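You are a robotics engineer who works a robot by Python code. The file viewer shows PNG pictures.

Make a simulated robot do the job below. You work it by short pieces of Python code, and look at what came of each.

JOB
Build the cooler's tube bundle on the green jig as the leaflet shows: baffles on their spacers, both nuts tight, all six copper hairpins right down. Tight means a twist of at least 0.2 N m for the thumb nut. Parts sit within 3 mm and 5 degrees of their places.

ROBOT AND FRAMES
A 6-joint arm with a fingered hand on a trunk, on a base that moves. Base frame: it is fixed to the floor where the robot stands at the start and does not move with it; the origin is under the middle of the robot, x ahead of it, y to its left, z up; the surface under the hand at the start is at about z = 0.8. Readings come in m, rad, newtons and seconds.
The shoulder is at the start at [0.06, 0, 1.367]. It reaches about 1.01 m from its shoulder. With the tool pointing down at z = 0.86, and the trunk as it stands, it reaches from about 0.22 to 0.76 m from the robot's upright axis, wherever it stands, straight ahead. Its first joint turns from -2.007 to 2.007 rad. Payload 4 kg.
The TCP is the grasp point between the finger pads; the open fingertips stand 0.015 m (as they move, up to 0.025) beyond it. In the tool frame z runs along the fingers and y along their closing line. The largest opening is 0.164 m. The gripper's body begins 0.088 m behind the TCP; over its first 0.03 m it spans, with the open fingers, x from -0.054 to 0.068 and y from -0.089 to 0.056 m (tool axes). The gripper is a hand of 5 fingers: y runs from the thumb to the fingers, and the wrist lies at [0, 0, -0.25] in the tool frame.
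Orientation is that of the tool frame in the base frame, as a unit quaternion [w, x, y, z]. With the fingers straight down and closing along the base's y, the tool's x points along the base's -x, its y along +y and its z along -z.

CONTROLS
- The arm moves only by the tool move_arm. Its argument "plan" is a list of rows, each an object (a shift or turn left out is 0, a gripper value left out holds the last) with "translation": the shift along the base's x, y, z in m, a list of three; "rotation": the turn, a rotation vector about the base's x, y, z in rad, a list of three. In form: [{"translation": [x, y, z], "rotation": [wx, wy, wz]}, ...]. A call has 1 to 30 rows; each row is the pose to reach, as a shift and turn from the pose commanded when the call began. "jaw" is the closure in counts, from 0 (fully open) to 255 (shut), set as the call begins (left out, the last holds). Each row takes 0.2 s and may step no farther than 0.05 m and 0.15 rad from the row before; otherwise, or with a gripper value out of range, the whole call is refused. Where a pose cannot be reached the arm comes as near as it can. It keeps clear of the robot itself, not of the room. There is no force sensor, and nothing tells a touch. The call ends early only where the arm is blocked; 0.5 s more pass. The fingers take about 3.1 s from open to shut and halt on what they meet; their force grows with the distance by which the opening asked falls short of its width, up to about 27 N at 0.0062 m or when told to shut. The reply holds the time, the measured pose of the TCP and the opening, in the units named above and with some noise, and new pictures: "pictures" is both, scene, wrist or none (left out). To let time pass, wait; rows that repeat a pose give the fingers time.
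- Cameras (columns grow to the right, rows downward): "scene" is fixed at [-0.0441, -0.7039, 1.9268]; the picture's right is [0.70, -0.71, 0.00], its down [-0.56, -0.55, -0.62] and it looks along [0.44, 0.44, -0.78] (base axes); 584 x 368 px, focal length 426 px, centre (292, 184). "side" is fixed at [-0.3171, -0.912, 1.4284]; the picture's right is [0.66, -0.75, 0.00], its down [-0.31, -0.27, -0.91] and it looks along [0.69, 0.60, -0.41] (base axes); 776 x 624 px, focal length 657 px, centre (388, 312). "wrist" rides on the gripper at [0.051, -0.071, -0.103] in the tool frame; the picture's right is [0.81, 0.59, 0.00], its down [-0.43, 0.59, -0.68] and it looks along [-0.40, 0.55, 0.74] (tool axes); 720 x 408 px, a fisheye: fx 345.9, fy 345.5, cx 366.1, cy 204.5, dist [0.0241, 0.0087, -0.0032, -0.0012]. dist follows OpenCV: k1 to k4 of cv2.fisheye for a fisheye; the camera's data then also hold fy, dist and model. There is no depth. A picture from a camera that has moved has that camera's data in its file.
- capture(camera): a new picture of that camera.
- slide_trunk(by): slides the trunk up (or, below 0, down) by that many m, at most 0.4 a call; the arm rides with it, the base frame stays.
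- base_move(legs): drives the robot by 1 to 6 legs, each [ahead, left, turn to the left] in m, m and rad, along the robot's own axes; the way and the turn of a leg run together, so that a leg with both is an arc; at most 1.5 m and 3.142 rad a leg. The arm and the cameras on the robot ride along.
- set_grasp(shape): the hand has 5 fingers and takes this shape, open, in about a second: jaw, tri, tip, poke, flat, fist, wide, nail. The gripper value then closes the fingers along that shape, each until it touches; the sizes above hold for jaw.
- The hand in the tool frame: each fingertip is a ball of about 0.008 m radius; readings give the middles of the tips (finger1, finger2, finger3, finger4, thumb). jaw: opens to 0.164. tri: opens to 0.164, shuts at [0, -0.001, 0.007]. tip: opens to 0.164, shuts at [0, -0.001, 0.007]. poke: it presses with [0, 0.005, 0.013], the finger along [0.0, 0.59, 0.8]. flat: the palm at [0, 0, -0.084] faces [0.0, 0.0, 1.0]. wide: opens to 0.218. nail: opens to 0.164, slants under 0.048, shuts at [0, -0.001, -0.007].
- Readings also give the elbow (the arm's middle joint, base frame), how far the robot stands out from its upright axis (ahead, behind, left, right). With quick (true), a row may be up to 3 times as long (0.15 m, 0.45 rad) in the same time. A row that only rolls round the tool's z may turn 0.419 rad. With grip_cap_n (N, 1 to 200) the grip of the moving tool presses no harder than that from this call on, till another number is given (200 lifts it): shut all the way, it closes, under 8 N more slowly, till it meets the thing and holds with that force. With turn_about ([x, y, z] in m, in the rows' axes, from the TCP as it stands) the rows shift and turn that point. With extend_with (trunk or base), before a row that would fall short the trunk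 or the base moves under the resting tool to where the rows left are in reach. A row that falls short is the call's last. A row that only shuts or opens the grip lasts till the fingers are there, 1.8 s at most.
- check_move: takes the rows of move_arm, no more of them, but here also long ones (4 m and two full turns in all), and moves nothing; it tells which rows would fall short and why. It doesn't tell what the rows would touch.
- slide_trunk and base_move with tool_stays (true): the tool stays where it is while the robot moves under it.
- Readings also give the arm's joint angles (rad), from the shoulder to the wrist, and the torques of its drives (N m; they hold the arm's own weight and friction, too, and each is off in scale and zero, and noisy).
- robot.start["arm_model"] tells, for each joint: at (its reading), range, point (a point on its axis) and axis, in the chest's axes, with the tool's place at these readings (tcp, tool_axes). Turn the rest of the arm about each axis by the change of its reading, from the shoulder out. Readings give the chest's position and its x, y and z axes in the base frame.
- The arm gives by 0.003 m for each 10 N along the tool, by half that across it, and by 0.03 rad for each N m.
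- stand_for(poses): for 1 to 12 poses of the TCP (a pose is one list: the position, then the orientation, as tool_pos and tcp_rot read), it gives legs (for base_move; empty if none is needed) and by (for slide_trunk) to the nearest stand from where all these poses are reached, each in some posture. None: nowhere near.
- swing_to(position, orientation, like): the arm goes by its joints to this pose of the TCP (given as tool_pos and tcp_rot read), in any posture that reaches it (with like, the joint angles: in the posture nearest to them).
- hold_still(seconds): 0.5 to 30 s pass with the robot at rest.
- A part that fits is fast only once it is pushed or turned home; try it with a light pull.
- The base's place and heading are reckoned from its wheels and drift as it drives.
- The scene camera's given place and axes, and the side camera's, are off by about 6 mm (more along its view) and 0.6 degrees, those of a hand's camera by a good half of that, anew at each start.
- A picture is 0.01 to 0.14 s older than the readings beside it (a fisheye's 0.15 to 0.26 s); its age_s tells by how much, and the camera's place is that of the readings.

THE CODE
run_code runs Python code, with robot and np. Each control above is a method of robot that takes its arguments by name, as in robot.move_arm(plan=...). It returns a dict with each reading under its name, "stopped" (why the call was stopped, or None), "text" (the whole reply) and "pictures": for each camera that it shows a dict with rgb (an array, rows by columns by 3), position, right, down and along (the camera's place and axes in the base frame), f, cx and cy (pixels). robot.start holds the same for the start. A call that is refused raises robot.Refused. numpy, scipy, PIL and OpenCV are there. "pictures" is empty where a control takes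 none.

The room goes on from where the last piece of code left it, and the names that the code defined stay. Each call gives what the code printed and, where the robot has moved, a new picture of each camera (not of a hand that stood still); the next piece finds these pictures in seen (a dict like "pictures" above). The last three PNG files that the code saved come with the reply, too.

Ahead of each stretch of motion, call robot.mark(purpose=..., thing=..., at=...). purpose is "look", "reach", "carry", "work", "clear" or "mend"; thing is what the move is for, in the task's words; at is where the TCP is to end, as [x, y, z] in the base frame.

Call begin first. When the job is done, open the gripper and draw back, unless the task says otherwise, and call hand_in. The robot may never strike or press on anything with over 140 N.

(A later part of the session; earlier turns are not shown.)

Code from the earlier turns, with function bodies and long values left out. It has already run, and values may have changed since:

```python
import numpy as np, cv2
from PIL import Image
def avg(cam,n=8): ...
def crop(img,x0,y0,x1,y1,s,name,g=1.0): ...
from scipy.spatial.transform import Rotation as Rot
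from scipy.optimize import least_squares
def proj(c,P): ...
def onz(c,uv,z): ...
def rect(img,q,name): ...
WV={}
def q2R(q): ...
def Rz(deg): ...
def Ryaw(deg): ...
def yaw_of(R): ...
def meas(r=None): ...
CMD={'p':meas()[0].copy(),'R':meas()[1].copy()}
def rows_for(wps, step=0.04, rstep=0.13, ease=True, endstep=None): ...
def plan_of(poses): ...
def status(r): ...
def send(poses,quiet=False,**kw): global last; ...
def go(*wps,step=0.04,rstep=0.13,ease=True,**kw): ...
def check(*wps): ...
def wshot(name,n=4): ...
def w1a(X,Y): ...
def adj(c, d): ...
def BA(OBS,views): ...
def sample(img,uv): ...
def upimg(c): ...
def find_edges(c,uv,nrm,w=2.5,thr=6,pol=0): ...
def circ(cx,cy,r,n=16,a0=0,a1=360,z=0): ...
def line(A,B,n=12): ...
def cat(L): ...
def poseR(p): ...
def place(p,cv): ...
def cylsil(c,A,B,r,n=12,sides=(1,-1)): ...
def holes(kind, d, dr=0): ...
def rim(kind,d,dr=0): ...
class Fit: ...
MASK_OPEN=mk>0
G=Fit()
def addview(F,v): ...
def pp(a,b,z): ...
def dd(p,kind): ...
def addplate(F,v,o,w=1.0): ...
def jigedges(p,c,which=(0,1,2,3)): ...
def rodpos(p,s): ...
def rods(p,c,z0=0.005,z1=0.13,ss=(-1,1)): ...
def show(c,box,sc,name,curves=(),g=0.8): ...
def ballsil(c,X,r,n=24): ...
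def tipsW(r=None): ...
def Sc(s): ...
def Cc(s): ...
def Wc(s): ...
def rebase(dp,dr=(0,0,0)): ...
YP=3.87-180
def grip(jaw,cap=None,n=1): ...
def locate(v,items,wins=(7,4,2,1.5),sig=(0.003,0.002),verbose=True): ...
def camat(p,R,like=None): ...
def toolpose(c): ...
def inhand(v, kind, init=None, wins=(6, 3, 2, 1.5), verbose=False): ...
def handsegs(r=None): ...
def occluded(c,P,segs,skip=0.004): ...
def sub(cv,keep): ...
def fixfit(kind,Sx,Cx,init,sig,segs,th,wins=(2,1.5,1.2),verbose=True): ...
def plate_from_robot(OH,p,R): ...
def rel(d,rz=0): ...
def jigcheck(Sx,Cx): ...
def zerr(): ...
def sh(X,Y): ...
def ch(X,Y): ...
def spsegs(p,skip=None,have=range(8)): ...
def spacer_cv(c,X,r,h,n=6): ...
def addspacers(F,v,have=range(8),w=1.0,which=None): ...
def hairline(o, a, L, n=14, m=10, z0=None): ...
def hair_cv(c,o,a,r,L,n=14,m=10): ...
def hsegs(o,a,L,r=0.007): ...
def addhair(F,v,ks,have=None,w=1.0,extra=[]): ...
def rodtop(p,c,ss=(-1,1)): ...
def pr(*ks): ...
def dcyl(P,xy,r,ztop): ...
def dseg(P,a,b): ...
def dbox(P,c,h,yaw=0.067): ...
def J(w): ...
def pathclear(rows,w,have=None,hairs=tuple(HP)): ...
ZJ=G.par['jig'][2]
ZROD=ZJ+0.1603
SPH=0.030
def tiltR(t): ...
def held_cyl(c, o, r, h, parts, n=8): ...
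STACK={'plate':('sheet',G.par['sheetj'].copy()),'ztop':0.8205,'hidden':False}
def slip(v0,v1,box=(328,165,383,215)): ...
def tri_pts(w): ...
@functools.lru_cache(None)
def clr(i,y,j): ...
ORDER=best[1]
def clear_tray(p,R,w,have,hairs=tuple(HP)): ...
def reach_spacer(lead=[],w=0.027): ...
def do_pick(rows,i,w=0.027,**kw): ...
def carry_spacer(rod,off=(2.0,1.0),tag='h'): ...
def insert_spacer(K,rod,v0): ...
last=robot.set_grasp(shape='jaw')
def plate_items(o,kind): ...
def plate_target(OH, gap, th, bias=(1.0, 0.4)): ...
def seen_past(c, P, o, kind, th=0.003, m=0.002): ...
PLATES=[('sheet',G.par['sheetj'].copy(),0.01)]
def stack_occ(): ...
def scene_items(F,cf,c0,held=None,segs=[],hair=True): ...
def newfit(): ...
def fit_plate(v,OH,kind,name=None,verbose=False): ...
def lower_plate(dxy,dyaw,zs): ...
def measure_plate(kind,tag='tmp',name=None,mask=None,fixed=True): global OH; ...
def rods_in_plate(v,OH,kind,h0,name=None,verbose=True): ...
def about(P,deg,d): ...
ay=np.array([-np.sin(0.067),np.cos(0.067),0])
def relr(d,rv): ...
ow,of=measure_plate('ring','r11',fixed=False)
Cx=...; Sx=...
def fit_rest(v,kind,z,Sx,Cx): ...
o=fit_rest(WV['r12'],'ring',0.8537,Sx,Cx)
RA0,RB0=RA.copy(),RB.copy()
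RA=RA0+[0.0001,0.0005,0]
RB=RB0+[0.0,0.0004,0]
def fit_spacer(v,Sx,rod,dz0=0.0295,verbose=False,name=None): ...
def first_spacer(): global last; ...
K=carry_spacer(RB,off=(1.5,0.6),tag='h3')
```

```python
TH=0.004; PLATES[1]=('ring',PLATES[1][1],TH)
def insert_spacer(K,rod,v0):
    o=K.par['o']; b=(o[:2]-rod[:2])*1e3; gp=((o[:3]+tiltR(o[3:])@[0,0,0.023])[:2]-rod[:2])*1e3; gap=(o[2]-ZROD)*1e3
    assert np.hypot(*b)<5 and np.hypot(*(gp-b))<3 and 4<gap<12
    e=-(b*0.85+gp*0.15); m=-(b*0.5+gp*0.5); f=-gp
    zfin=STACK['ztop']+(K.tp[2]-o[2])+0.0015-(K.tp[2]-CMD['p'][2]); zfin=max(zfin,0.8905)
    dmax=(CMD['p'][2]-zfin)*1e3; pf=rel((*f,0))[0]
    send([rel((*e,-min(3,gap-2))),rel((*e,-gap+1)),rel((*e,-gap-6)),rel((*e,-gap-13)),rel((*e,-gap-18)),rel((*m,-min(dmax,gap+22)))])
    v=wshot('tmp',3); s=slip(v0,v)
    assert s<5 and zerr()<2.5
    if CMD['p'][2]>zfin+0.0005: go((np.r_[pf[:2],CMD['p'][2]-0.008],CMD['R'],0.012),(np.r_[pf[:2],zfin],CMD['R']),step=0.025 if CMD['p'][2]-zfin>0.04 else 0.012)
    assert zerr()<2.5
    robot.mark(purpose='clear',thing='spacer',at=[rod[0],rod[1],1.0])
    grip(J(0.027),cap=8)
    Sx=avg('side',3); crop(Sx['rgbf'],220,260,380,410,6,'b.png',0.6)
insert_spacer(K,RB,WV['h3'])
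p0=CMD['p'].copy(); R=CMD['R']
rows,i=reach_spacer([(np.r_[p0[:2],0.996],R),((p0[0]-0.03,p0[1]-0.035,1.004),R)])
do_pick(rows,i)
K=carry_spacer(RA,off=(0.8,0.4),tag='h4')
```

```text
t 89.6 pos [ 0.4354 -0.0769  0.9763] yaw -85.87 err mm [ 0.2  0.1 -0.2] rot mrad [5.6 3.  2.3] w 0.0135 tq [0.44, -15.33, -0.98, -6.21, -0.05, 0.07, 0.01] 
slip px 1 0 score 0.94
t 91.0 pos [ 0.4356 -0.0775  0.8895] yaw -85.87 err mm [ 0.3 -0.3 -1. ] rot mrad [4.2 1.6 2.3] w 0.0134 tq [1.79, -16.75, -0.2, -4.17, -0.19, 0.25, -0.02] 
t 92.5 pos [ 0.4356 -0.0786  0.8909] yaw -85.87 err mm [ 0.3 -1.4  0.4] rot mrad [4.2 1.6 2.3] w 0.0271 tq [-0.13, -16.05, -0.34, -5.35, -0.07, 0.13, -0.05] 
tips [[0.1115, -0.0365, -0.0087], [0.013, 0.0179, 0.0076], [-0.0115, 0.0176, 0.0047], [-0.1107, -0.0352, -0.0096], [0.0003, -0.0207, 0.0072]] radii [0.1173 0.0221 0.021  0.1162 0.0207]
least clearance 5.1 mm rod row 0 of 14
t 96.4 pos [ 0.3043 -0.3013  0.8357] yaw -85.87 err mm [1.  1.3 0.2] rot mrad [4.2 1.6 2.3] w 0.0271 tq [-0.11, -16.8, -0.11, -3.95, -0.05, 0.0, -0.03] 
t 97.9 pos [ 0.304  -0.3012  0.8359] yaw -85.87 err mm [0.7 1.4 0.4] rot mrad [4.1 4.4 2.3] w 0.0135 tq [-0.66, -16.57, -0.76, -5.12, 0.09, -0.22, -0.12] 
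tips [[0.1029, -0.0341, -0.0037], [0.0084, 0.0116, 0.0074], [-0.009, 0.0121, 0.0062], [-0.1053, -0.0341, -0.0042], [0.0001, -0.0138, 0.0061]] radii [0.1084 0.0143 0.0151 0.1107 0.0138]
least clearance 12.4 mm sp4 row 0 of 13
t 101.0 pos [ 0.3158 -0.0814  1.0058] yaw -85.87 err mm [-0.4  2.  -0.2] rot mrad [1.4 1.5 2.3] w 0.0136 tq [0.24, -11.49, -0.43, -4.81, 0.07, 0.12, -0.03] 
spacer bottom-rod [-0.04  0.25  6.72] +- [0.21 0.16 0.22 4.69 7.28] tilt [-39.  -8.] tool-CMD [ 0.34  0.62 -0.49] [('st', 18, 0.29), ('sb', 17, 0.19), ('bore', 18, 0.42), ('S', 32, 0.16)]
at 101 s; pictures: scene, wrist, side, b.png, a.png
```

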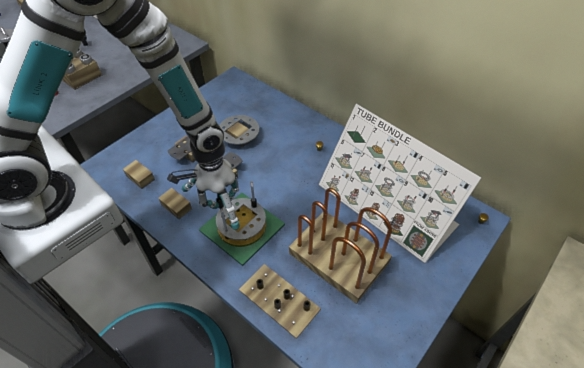

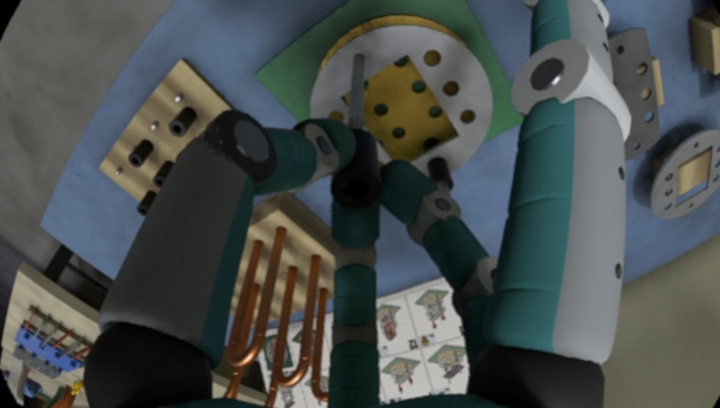

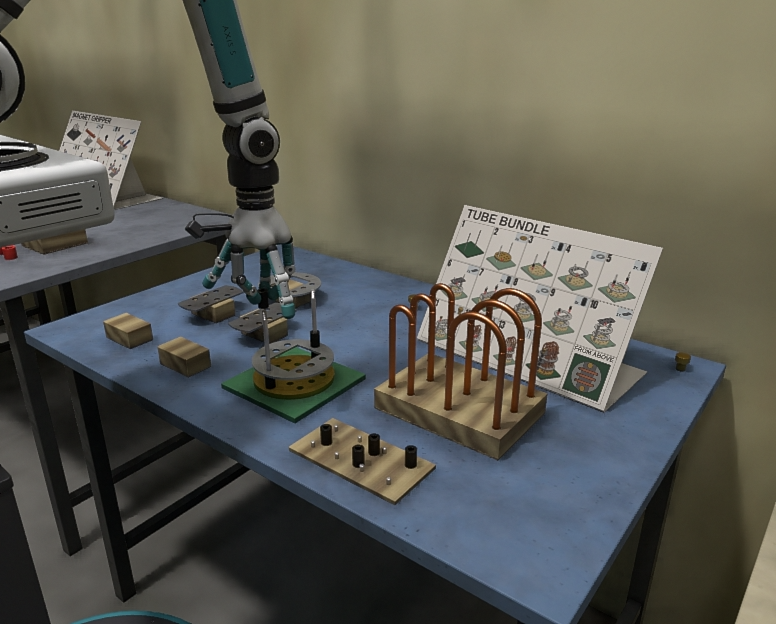

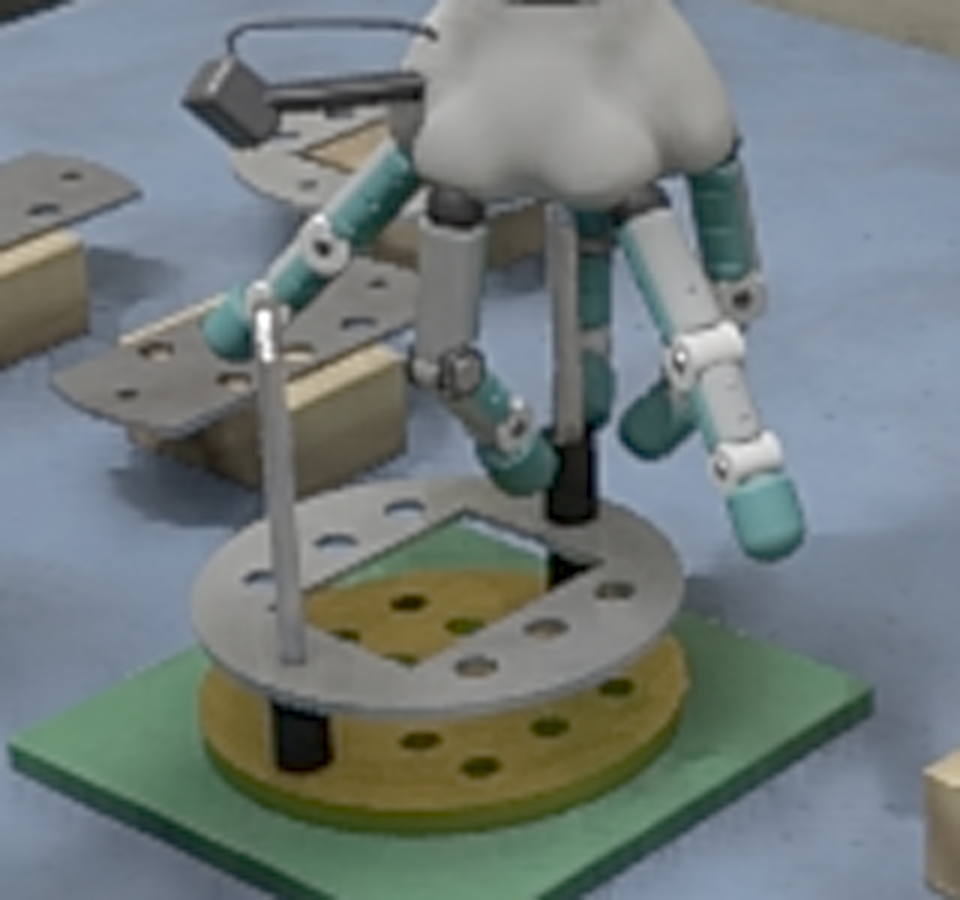

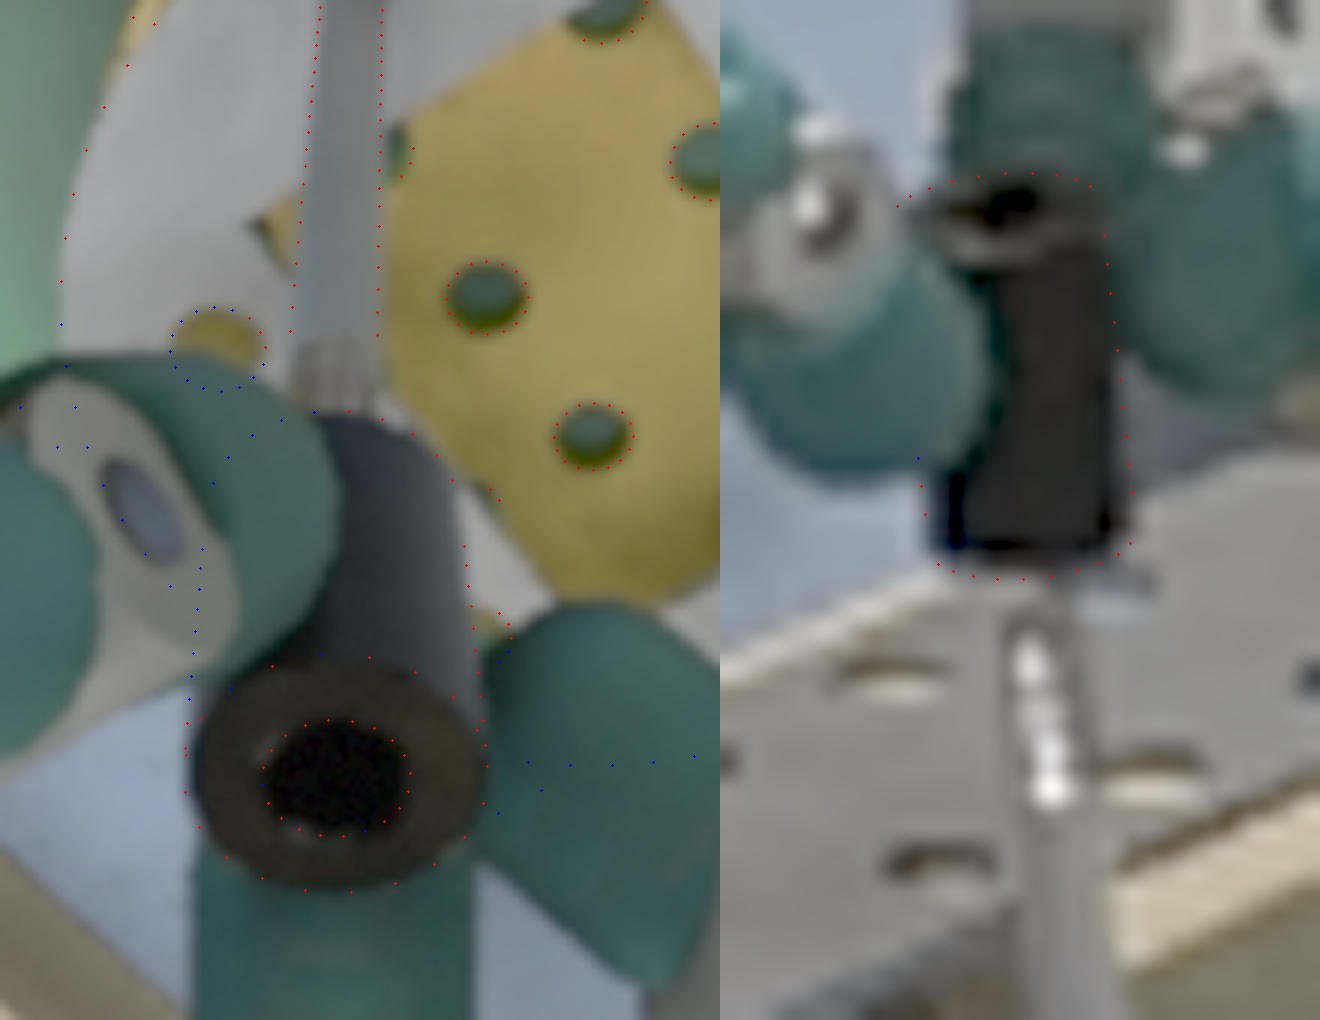

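```python
insert_spacer(K,RA,WV['h4']); STACK['ztop']+=0.030
def to_plate(name,c=0.0,zh=0.90):
    global last
    X=G.par[name]; p0=CMD['p'].copy(); R=CMD['R']; Rp=Ryaw(YP); T=np.r_[X[:2]-[0.0008,0.0006],zh]-c*Rp[:,1]
    robot.mark(purpose='reach',thing=name.rstrip('12')+' baffle',at=[float(T[0]),float(T[1]),0.846])
    u=(T-p0)[:2]; u/=np.linalg.norm(u); far=np.linalg.norm((T-p0)[:2])>0.35
    wp=[(np.r_[p0[:2],max(0.998,p0[2]+0.02)],R),(np.r_[p0[:2]+u*0.05,max(1.008,p0[2]+0.03)],Ryaw(-102)),(np.r_[T[:2]-u*(0.10 if far else 0.035),0.975 if far else 0.995],Ryaw(-158)),(T+[0,0,0.012],Rp,0.03),(T,Rp,0.012)]
    rows=rows_for(wp,step=0.04,rstep=0.14)
    assert pathclear(rows,[min(0.164,0.027+0.0106*k) for k in range(40)])>0.004
    send(rows,jaw=0,grip_cap_n=200)
    last=robot.set_grasp(shape='jaw'); status(last)
    v=wshot(name+'a'); v['mask']=MASK_OPEN; kind=name.rstrip('12')
    o=np.r_[Rz(-3.87)@(X[:3]-toolpose(v)[0]),0,0,0]
    F=inhand(v,kind,o,wins=(6,4,3,2,1.5)); F.draw(F.cf,(160,0,560,300),3,'a.png'); return F
F=to_plate('strip1',0.009)
c=F.cf(None)
```

```text
t 103.3 pos [ 0.3162 -0.084   0.9776] yaw -85.87 err mm [-0.2  0.1  0.3] rot mrad [4.2 1.6 2.3] w 0.0136 tq [0.01, -12.68, -0.23, -3.77, 0.05, 0.0, -0.04] 
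slip px -1 0 score 0.96
t 104.9 pos [ 0.3159 -0.084   0.8918] yaw -85.87 err mm [-0.6  0.5  1.3] rot mrad [1.3 4.3 2.3] w 0.014 tq [0.37, -14.42, -0.29, -3.19, 0.02, -0.43, -0.08] 
t 106.4 pos [ 0.316  -0.0852  0.8919] yaw -85.87 err mm [-0.5 -0.7  1.4] rot mrad [1.3 4.3 2.3] w 0.0276 tq [0.08, -14.17, -0.33, -1.86, 0.0, 0.13, 0.0] 
tips [[0.1078, -0.035, -0.0071], [0.0132, 0.017, 0.0069], [-0.0121, 0.0168, 0.006], [-0.1093, -0.0352, -0.0076], [-0.0001, -0.0215, 0.006]] radii [0.1133 0.0215 0.0207 0.1148 0.0215]
least clearance 6.5 mm rod row 0 of 17
t 110.2 pos [0.474  0.1371 0.9002] yaw -176.33 err mm [2.2 1.  0.2] rot mrad [ 0.   0.  -3.5] w 0.1639 tq [-0.31, -17.54, -0.19, -6.13, 0.06, -0.16, -0.14] 
t 111.1 pos [0.474  0.1371 0.9004] yaw -176.22 err mm [2.2 1.  0.4] rot mrad [ 0.   0.  -1.5] w 0.164 tq [0.7, -17.63, -0.41, -6.41, -0.01, 0.12, -0.01] 
in hand [ -1.15  -9.16 -57.32   3.83   1.93  -2.61] [('0.11', 118), ('0.20', 36)]
at 111 s; pictures: scene, wrist, side, b.png, a.png
```

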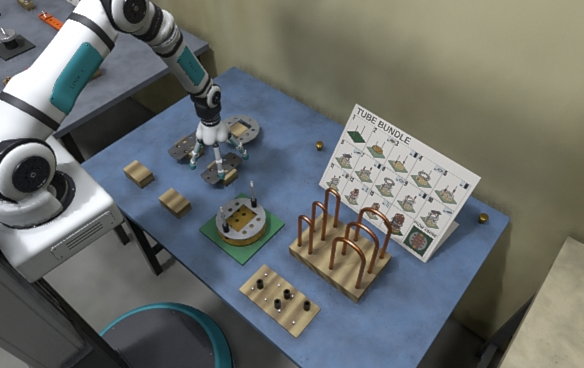

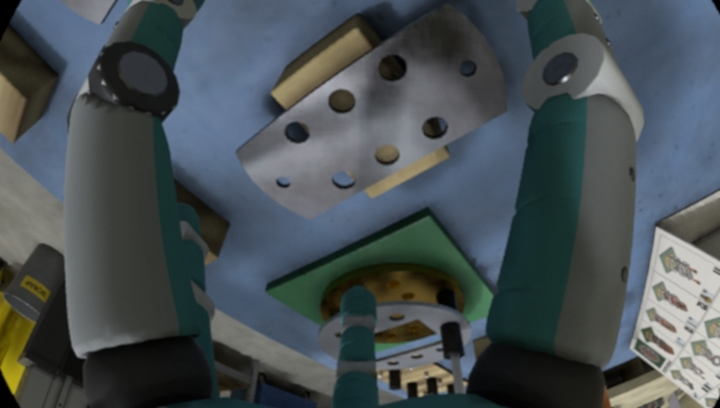

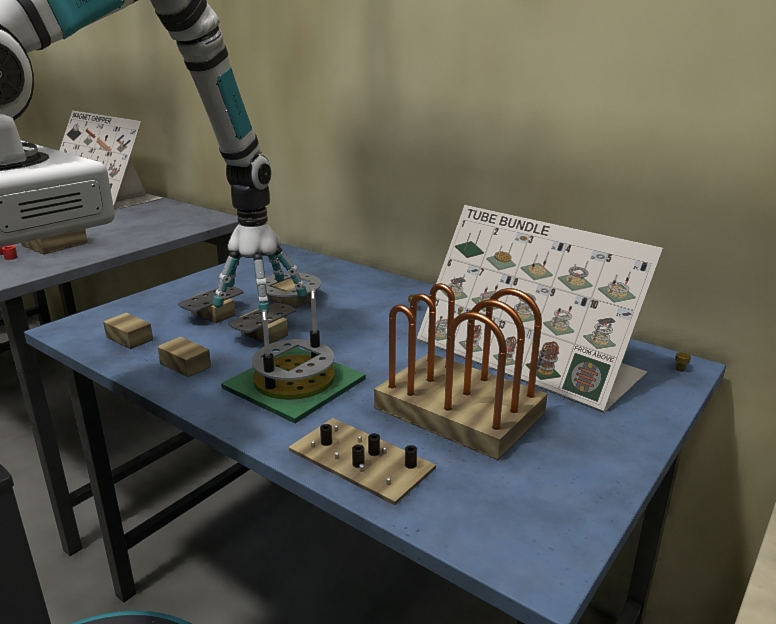

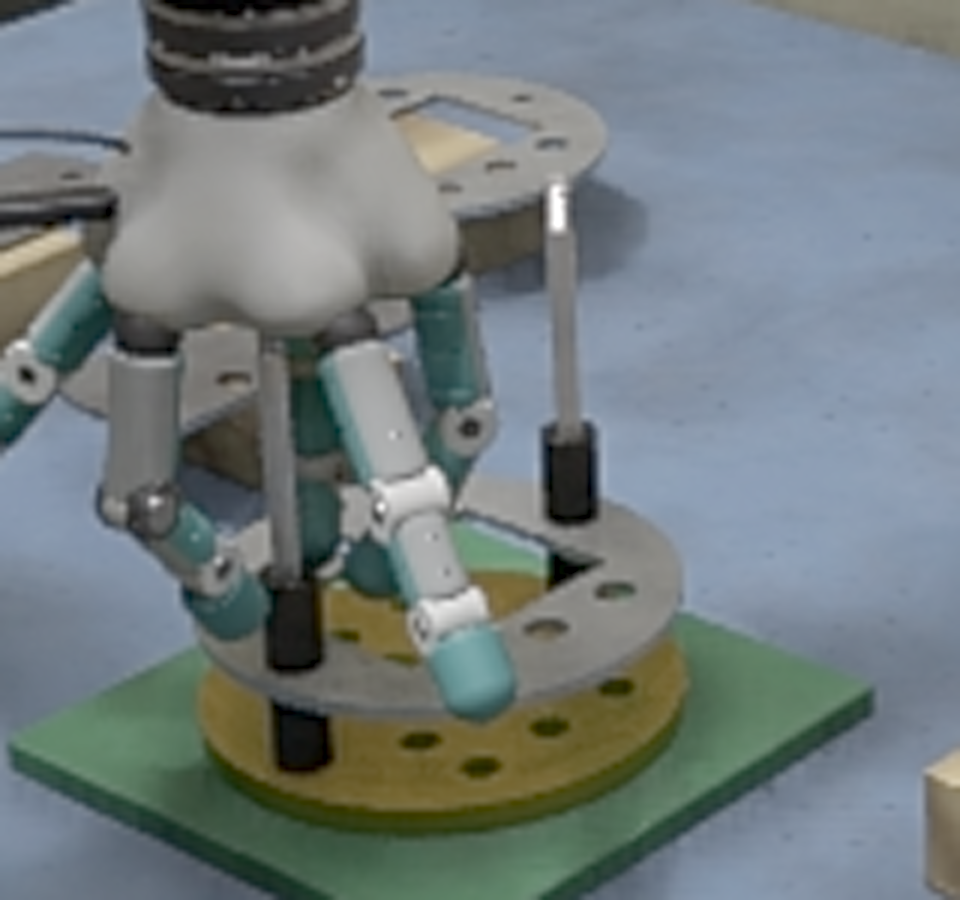

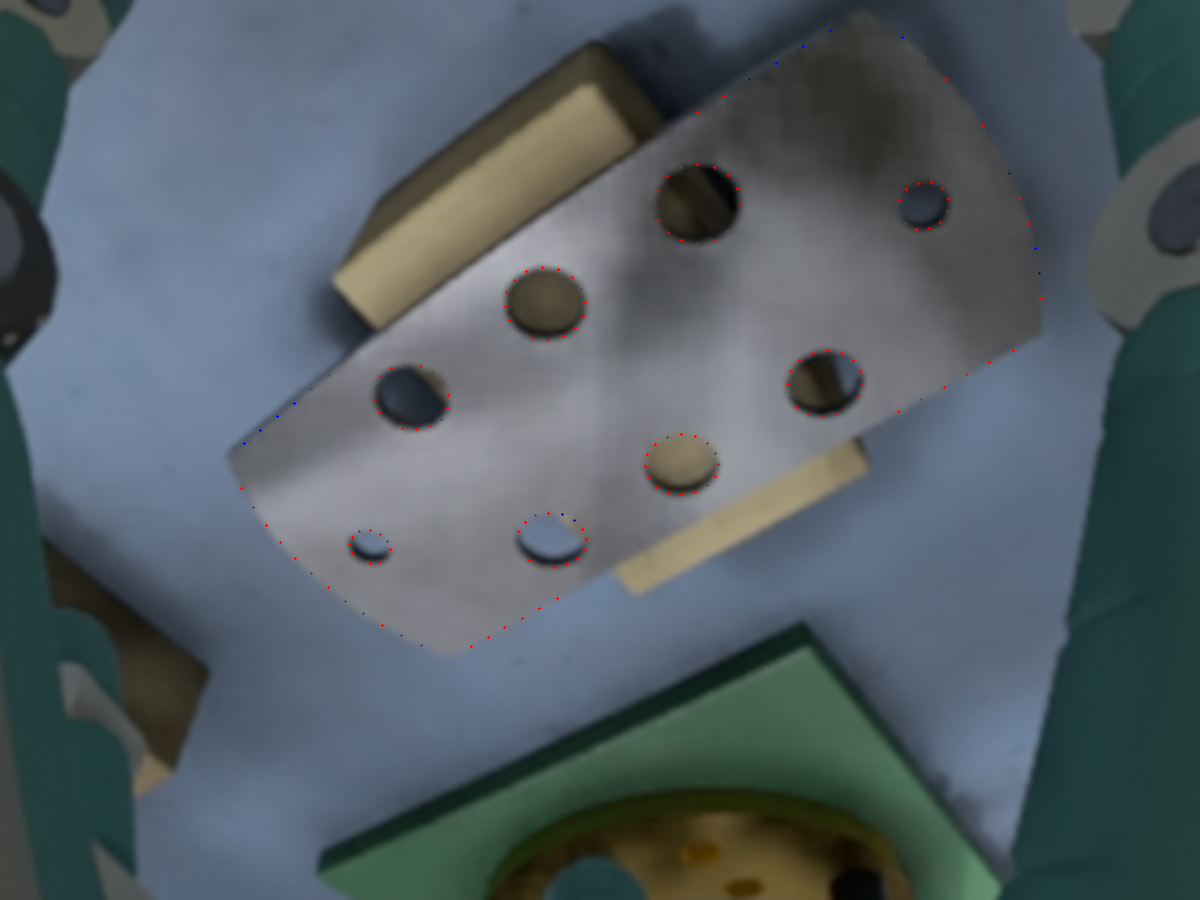

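```python
o=F.par['o']
for uv in [(332,280),(588,83),(868,466),(636,595)]:
    print(poseR(o).T@(onz(c,(160+uv[0]/3,uv[1]/3),o[2]-0.004)-o[:3]))
for uv in [(228,456),(862,10),(1043,333),(452,659)]:
    print(poseR(o).T@(onz(c,(160+uv[0]/3,uv[1]/3),o[2])-o[:3]))
print(last['fingertips'])
```

```text
[-0.0271  0.0445 -0.004 ]
[ 0.0272  0.0449 -0.0042]
[ 0.0275 -0.0427 -0.004 ]
[-0.027  -0.0437 -0.0038]
[-0.0665  0.0326  0.0001]
[ 0.0673  0.0325 -0.0002]
[ 0.0678 -0.0323 -0.0001]
[-0.0675 -0.0326  0.0002]
[[0.0858, -0.0284, 0.0072], [0.0526, 0.0729, 0.0068], [-0.053, 0.0733, 0.007], [-0.0829, -0.027, 0.0085], [0.0003, -0.0904, 0.0074]]
at 111 s; pictures: none, as the robot has not moved
```

```python
def down_to_plate(F,kind,c=0.0):
    o=F.par['o']; dv=Rz(3.87)@(o[:3]+[0,c,0]); T=CMD['p']+dv+[0,0,0.003]; R=Rz(np.degrees(o[3]))@CMD['R']
    go((T+[0,0,0.008],R),(T,R,0.008),step=0.022)
    v=wshot('tmp'); v['mask']=MASK_OPEN
    return inhand(v,kind,[0,-c,-0.003,0,0,0],wins=(6,4,3,2,1.5))
F=down_to_plate(F,'strip',0.0095); o=F.par['o']
assert abs(o[0])<0.002 and abs(o[1]+0.0095)<0.0015 and -0.0055<o[2]<-0.001
grip(J(0.101))
v=wshot('s1b'); F=inhand(v,'strip',o); F.draw(F.cf,(100,0,620,408),2.5,'a.png',0.7)
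Sx=avg('side',5); crop(Sx['rgbf'],205,270,315,350,10,'b.png',0.7)
```

```text
t 112.6 pos [0.471  0.1368 0.8452] yaw -175.76 err mm [ 0.4  0.4 -0.5] rot mrad [ 4.1 -1.9  2.7] w 0.1637 tq [-0.22, -17.63, -0.46, -5.74, 0.03, -0.13, -0.01] 
in hand [  1.09 -10.01  -2.18  -6.94  -3.75   3.9 ] [('0.13', 112), ('0.30', 27)]
t 116.1 pos [0.4712 0.1367 0.8448] yaw -175.76 err mm [ 0.6  0.3 -0.9] rot mrad [ 4.1 -3.9  2.7] w 0.1032 tq [-0.11, -18.57, -0.53, -6.47, 0.19, -0.14, -0.11] 
tips [[0.0558, -0.0172, 0.0059], [0.0353, 0.0479, 0.0074], [-0.0349, 0.0509, 0.0063], [-0.0579, -0.0215, 0.0068], [-0.0004, -0.0591, 0.0065]] radii [0.0584 0.0595 0.0617 0.0618 0.0591]
in hand [  2.41  -8.75  -1.01  45.01  44.02 -39.49] [('0.17', 31), ('0.89', 6)]
at 116 s; pictures: scene, wrist, side, a.png, b.png
```

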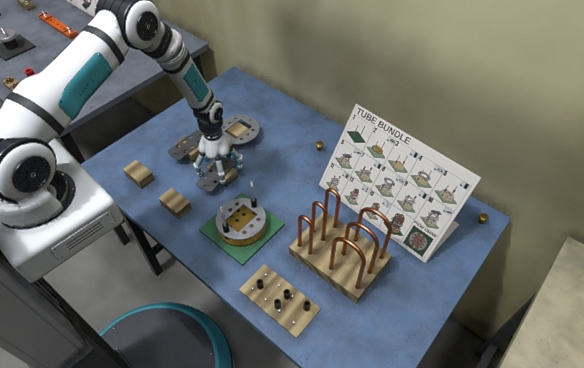

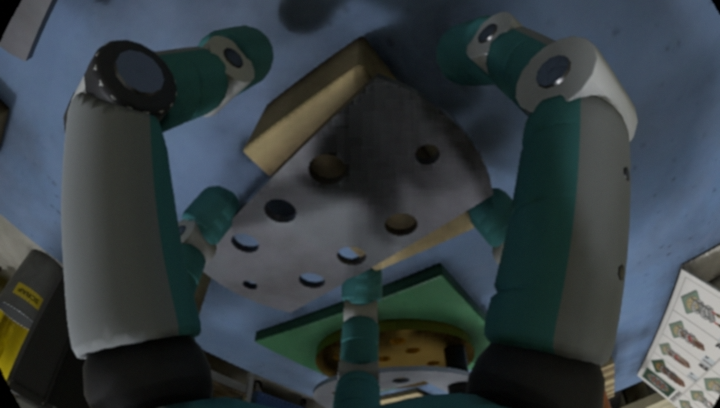

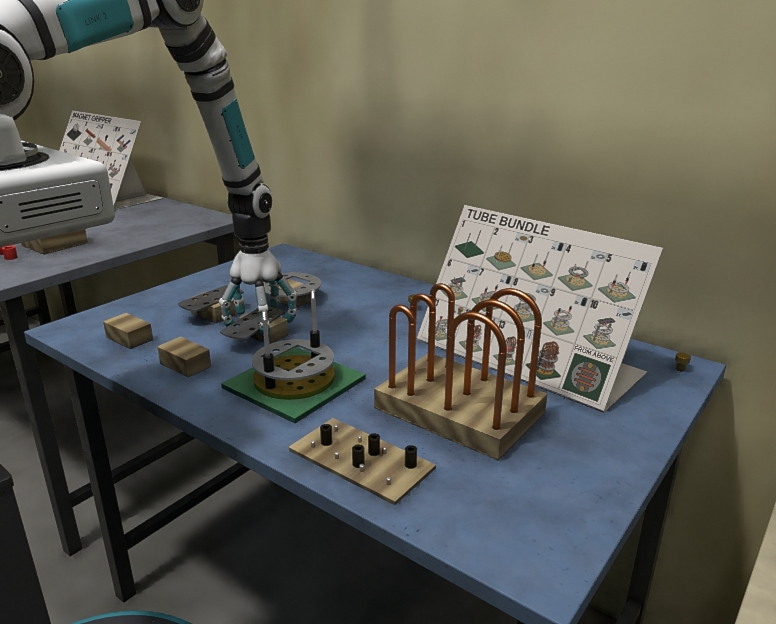

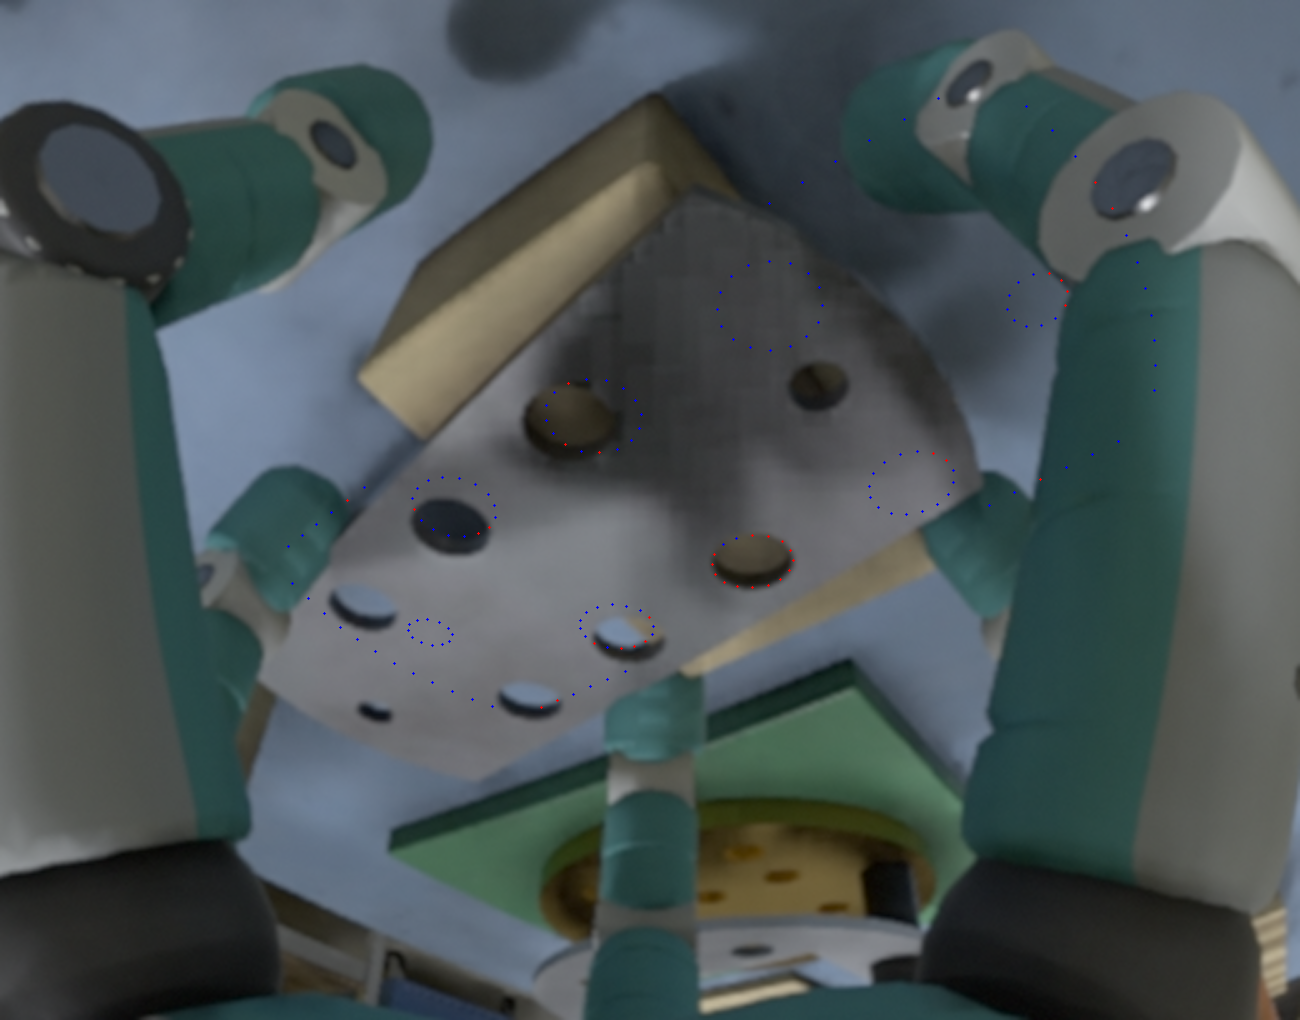

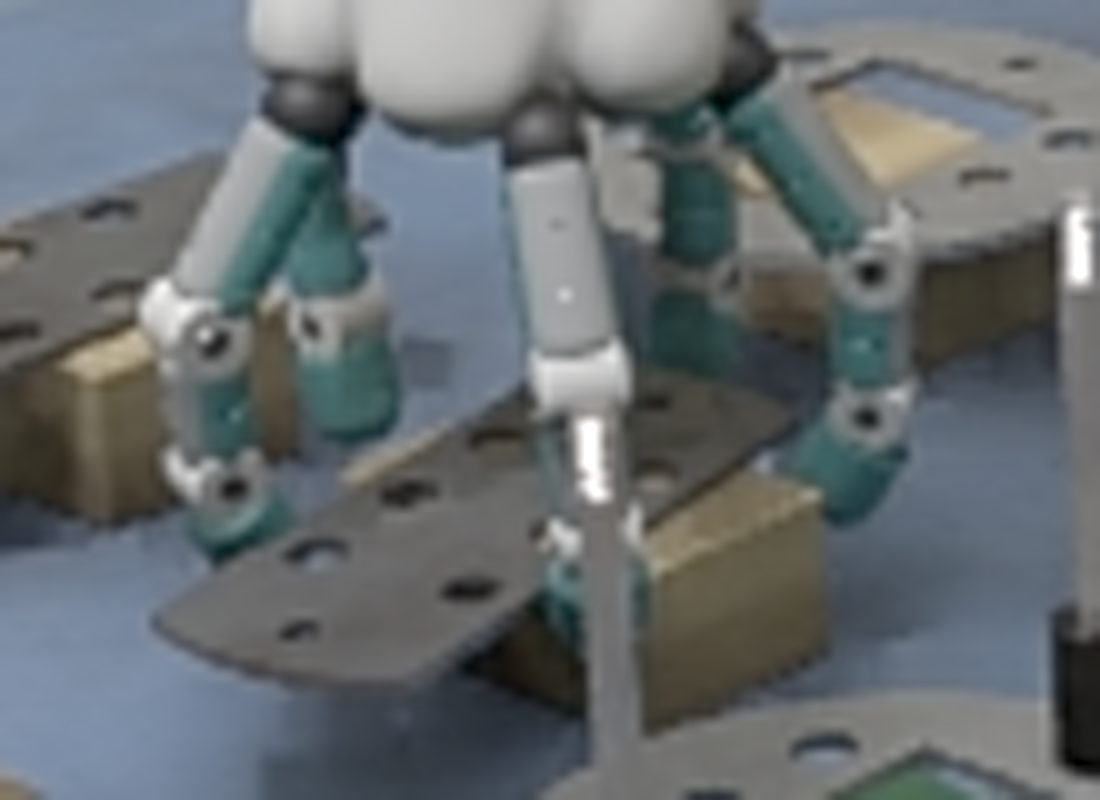

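```python
v=WV['s1b']; c=F.cf(None)
uvs=[(818,385),(376,712),(571,420),(450,526),(363,606),(752,560),(628,638),(530,700)]
mod=np.array([(0.06,0,0),(-0.06,0,0),(0.03,0.02,0),(0,0.02,0),(-0.03,0.02,0),(0.03,-0.02,0),(0,-0.02,0),(-0.03,-0.02,0)])
uv=np.array([(100+a/2.5,b/2.5) for a,b in uvs])
s=least_squares(lambda o:(proj(c,mod@poseR(o).T+o[:3])-uv).ravel(),[-0.03,-0.01,-0.002,0.1,0,0],x_scale=0.01); print(s.x*1e3,np.abs(s.fun).max())
v['mask']=None
F=inhand(v,'strip',s.x,wins=(3,2,1.5)); o=F.par['o']; F.draw(F.cf,(100,0,620,408),2.5,'a.png',0.7)
T=np.array(last['fingertips'])*[1,-1,-1]
print('tips in strip frame',(T-o[:3])@poseR(o))
print('block corners in hand frame',[onz(c,(100+a/2.5,b/2.5),-0.0062) for a,b in [(358,378),(648,163),(700,675)]])
print(last['text'])
```

```text
[-29.1893 -13.0647  -2.3097 164.7814  -9.2435 -15.1689] 0.7704024946917798
in hand [-28.91 -12.74  -1.33 170.27  -3.86 -26.06] [('0.12', 110), ('0.43', 31)]
tips in strip frame [[ 0.0884  0.0152 -0.0067]
 [ 0.0571 -0.0455 -0.0079]
 [-0.0125 -0.0366 -0.005 ]
 [-0.0229  0.0387 -0.0046]
 [ 0.0401  0.066  -0.0056]]
block corners in hand frame [array([-0.0257,  0.035 , -0.0062]), array([ 0.0286,  0.0352, -0.0062]), array([-0.0247, -0.0545, -0.0062])]
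time_s: 116.1
tool_pos: [0.4712, 0.1367, 0.8448]
tcp_rot: [-0.002, 0.999, 0.037, 0.002]
gripper_width: 0.1032
shape: jaw
fingertips: [[0.0558, -0.0172, 0.0059], [0.0353, 0.0479, 0.0074], [-0.0349, 0.0509, 0.0063], [-0.0579, -0.0215, 0.0068], [-0.0004, -0.0591, 0.0065]]
joint angles: [-0.262, 1.187, 0.0, 1.607, 0.012, 0.339, 1.749]
joint torques: [-0.11, -18.57, -0.53, -6.47, 0.19, -0.14, -0.11]
elbow: [0.3011, 0.0873, 1.4632]
joints allow a turn about the tool's z of: [1.222, -4.712]
trunk travel left (down, up): [-0.895, 0.095]
robot x, y, heading: [-0.0879, -0.0008, 0.002]
stands out: [0.645, 0.317, 0.308, 0.308]
chest position: [-0.0877, 0.0019, 1.367]
chest axes: [[1.0, 0.0, -0.002], [-0.0001, 1.0, -0.0014], [0.002, 0.0014, 1.0]]
at 116 s; pictures: a.png
```

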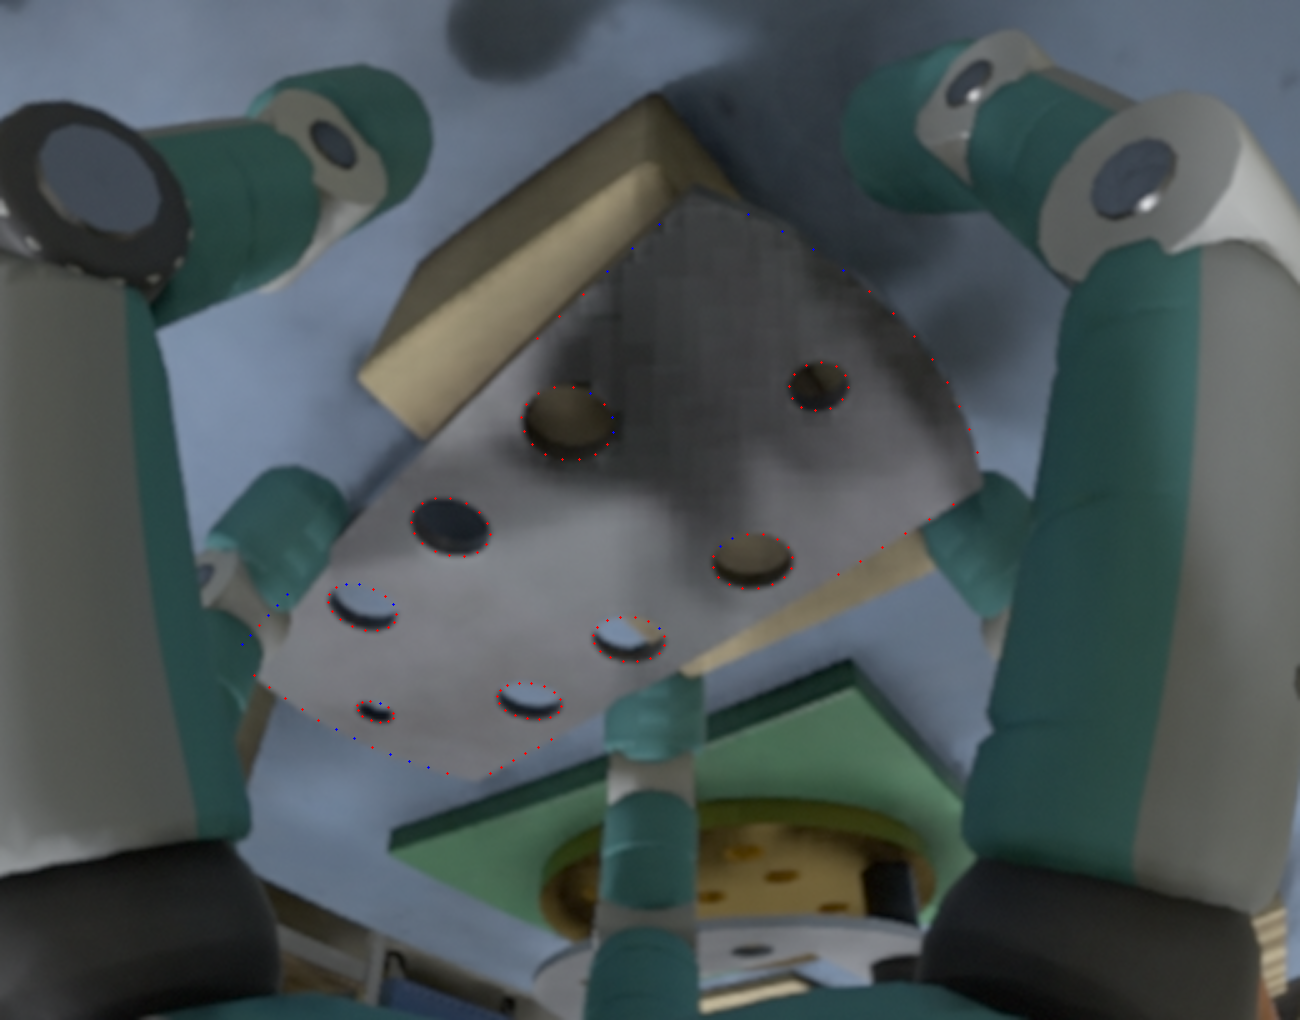

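```python
OS=o.copy(); Rh=CMD['R']@np.diag([1,-1,-1.]); PC=CMD['p']+Rh@np.r_[OS[:2],0]; P00=CMD['p'].copy(); R00=CMD['R'].copy()
def strip_move(f,dz,D=(0.0365,0.003),ang=-0.177):
    Q=Rot.from_euler('z',ang*f).as_matrix(); return (PC+Q@(P00-PC)+Rh@np.r_[np.array(D)*f,0]+[0,0,dz],Q@R00)
robot.mark(purpose='mend',thing='strip baffle',at=[float(x) for x in strip_move(1,0.0115)[0]])
send([strip_move(0,0.003),strip_move(0,0.008),strip_move(0.02,0.0118),strip_move(0.2,0.012),strip_move(0.45,0.012),strip_move(0.6,0.012)])
v=wshot('s1c'); F=inhand(v,'strip',OS,wins=(8,5,3,2,1.5)); F.draw(F.cf,(100,0,620,408),2.5,'a.png',0.7)
Sx=avg('side',5); crop(Sx['rgbf'],205,270,315,350,10,'b.png',0.7); print(last['fingertips'])
```

```text
t 117.8 pos [0.4952 0.1371 0.858 ] yaw 178.28 err mm [1.4 0.4 0.3] rot mrad [ 1.9 -8.   4.8] w 0.1004 tq [-0.48, -18.45, -0.41, -6.92, -0.17, 0.06, -0.05] 
in hand [-25.35 -12.61   0.86 263.5  -39.08 -72.45] [('0.50', 39), ('0.33', 12)]
[[0.0558, -0.0172, 0.0059], [0.0345, 0.0472, 0.0068], [-0.0341, 0.0451, 0.006], [-0.055, -0.018, 0.0064], [-0.0004, -0.0591, 0.0065]]
at 118 s; pictures: scene, wrist, side, a.png, b.png
```

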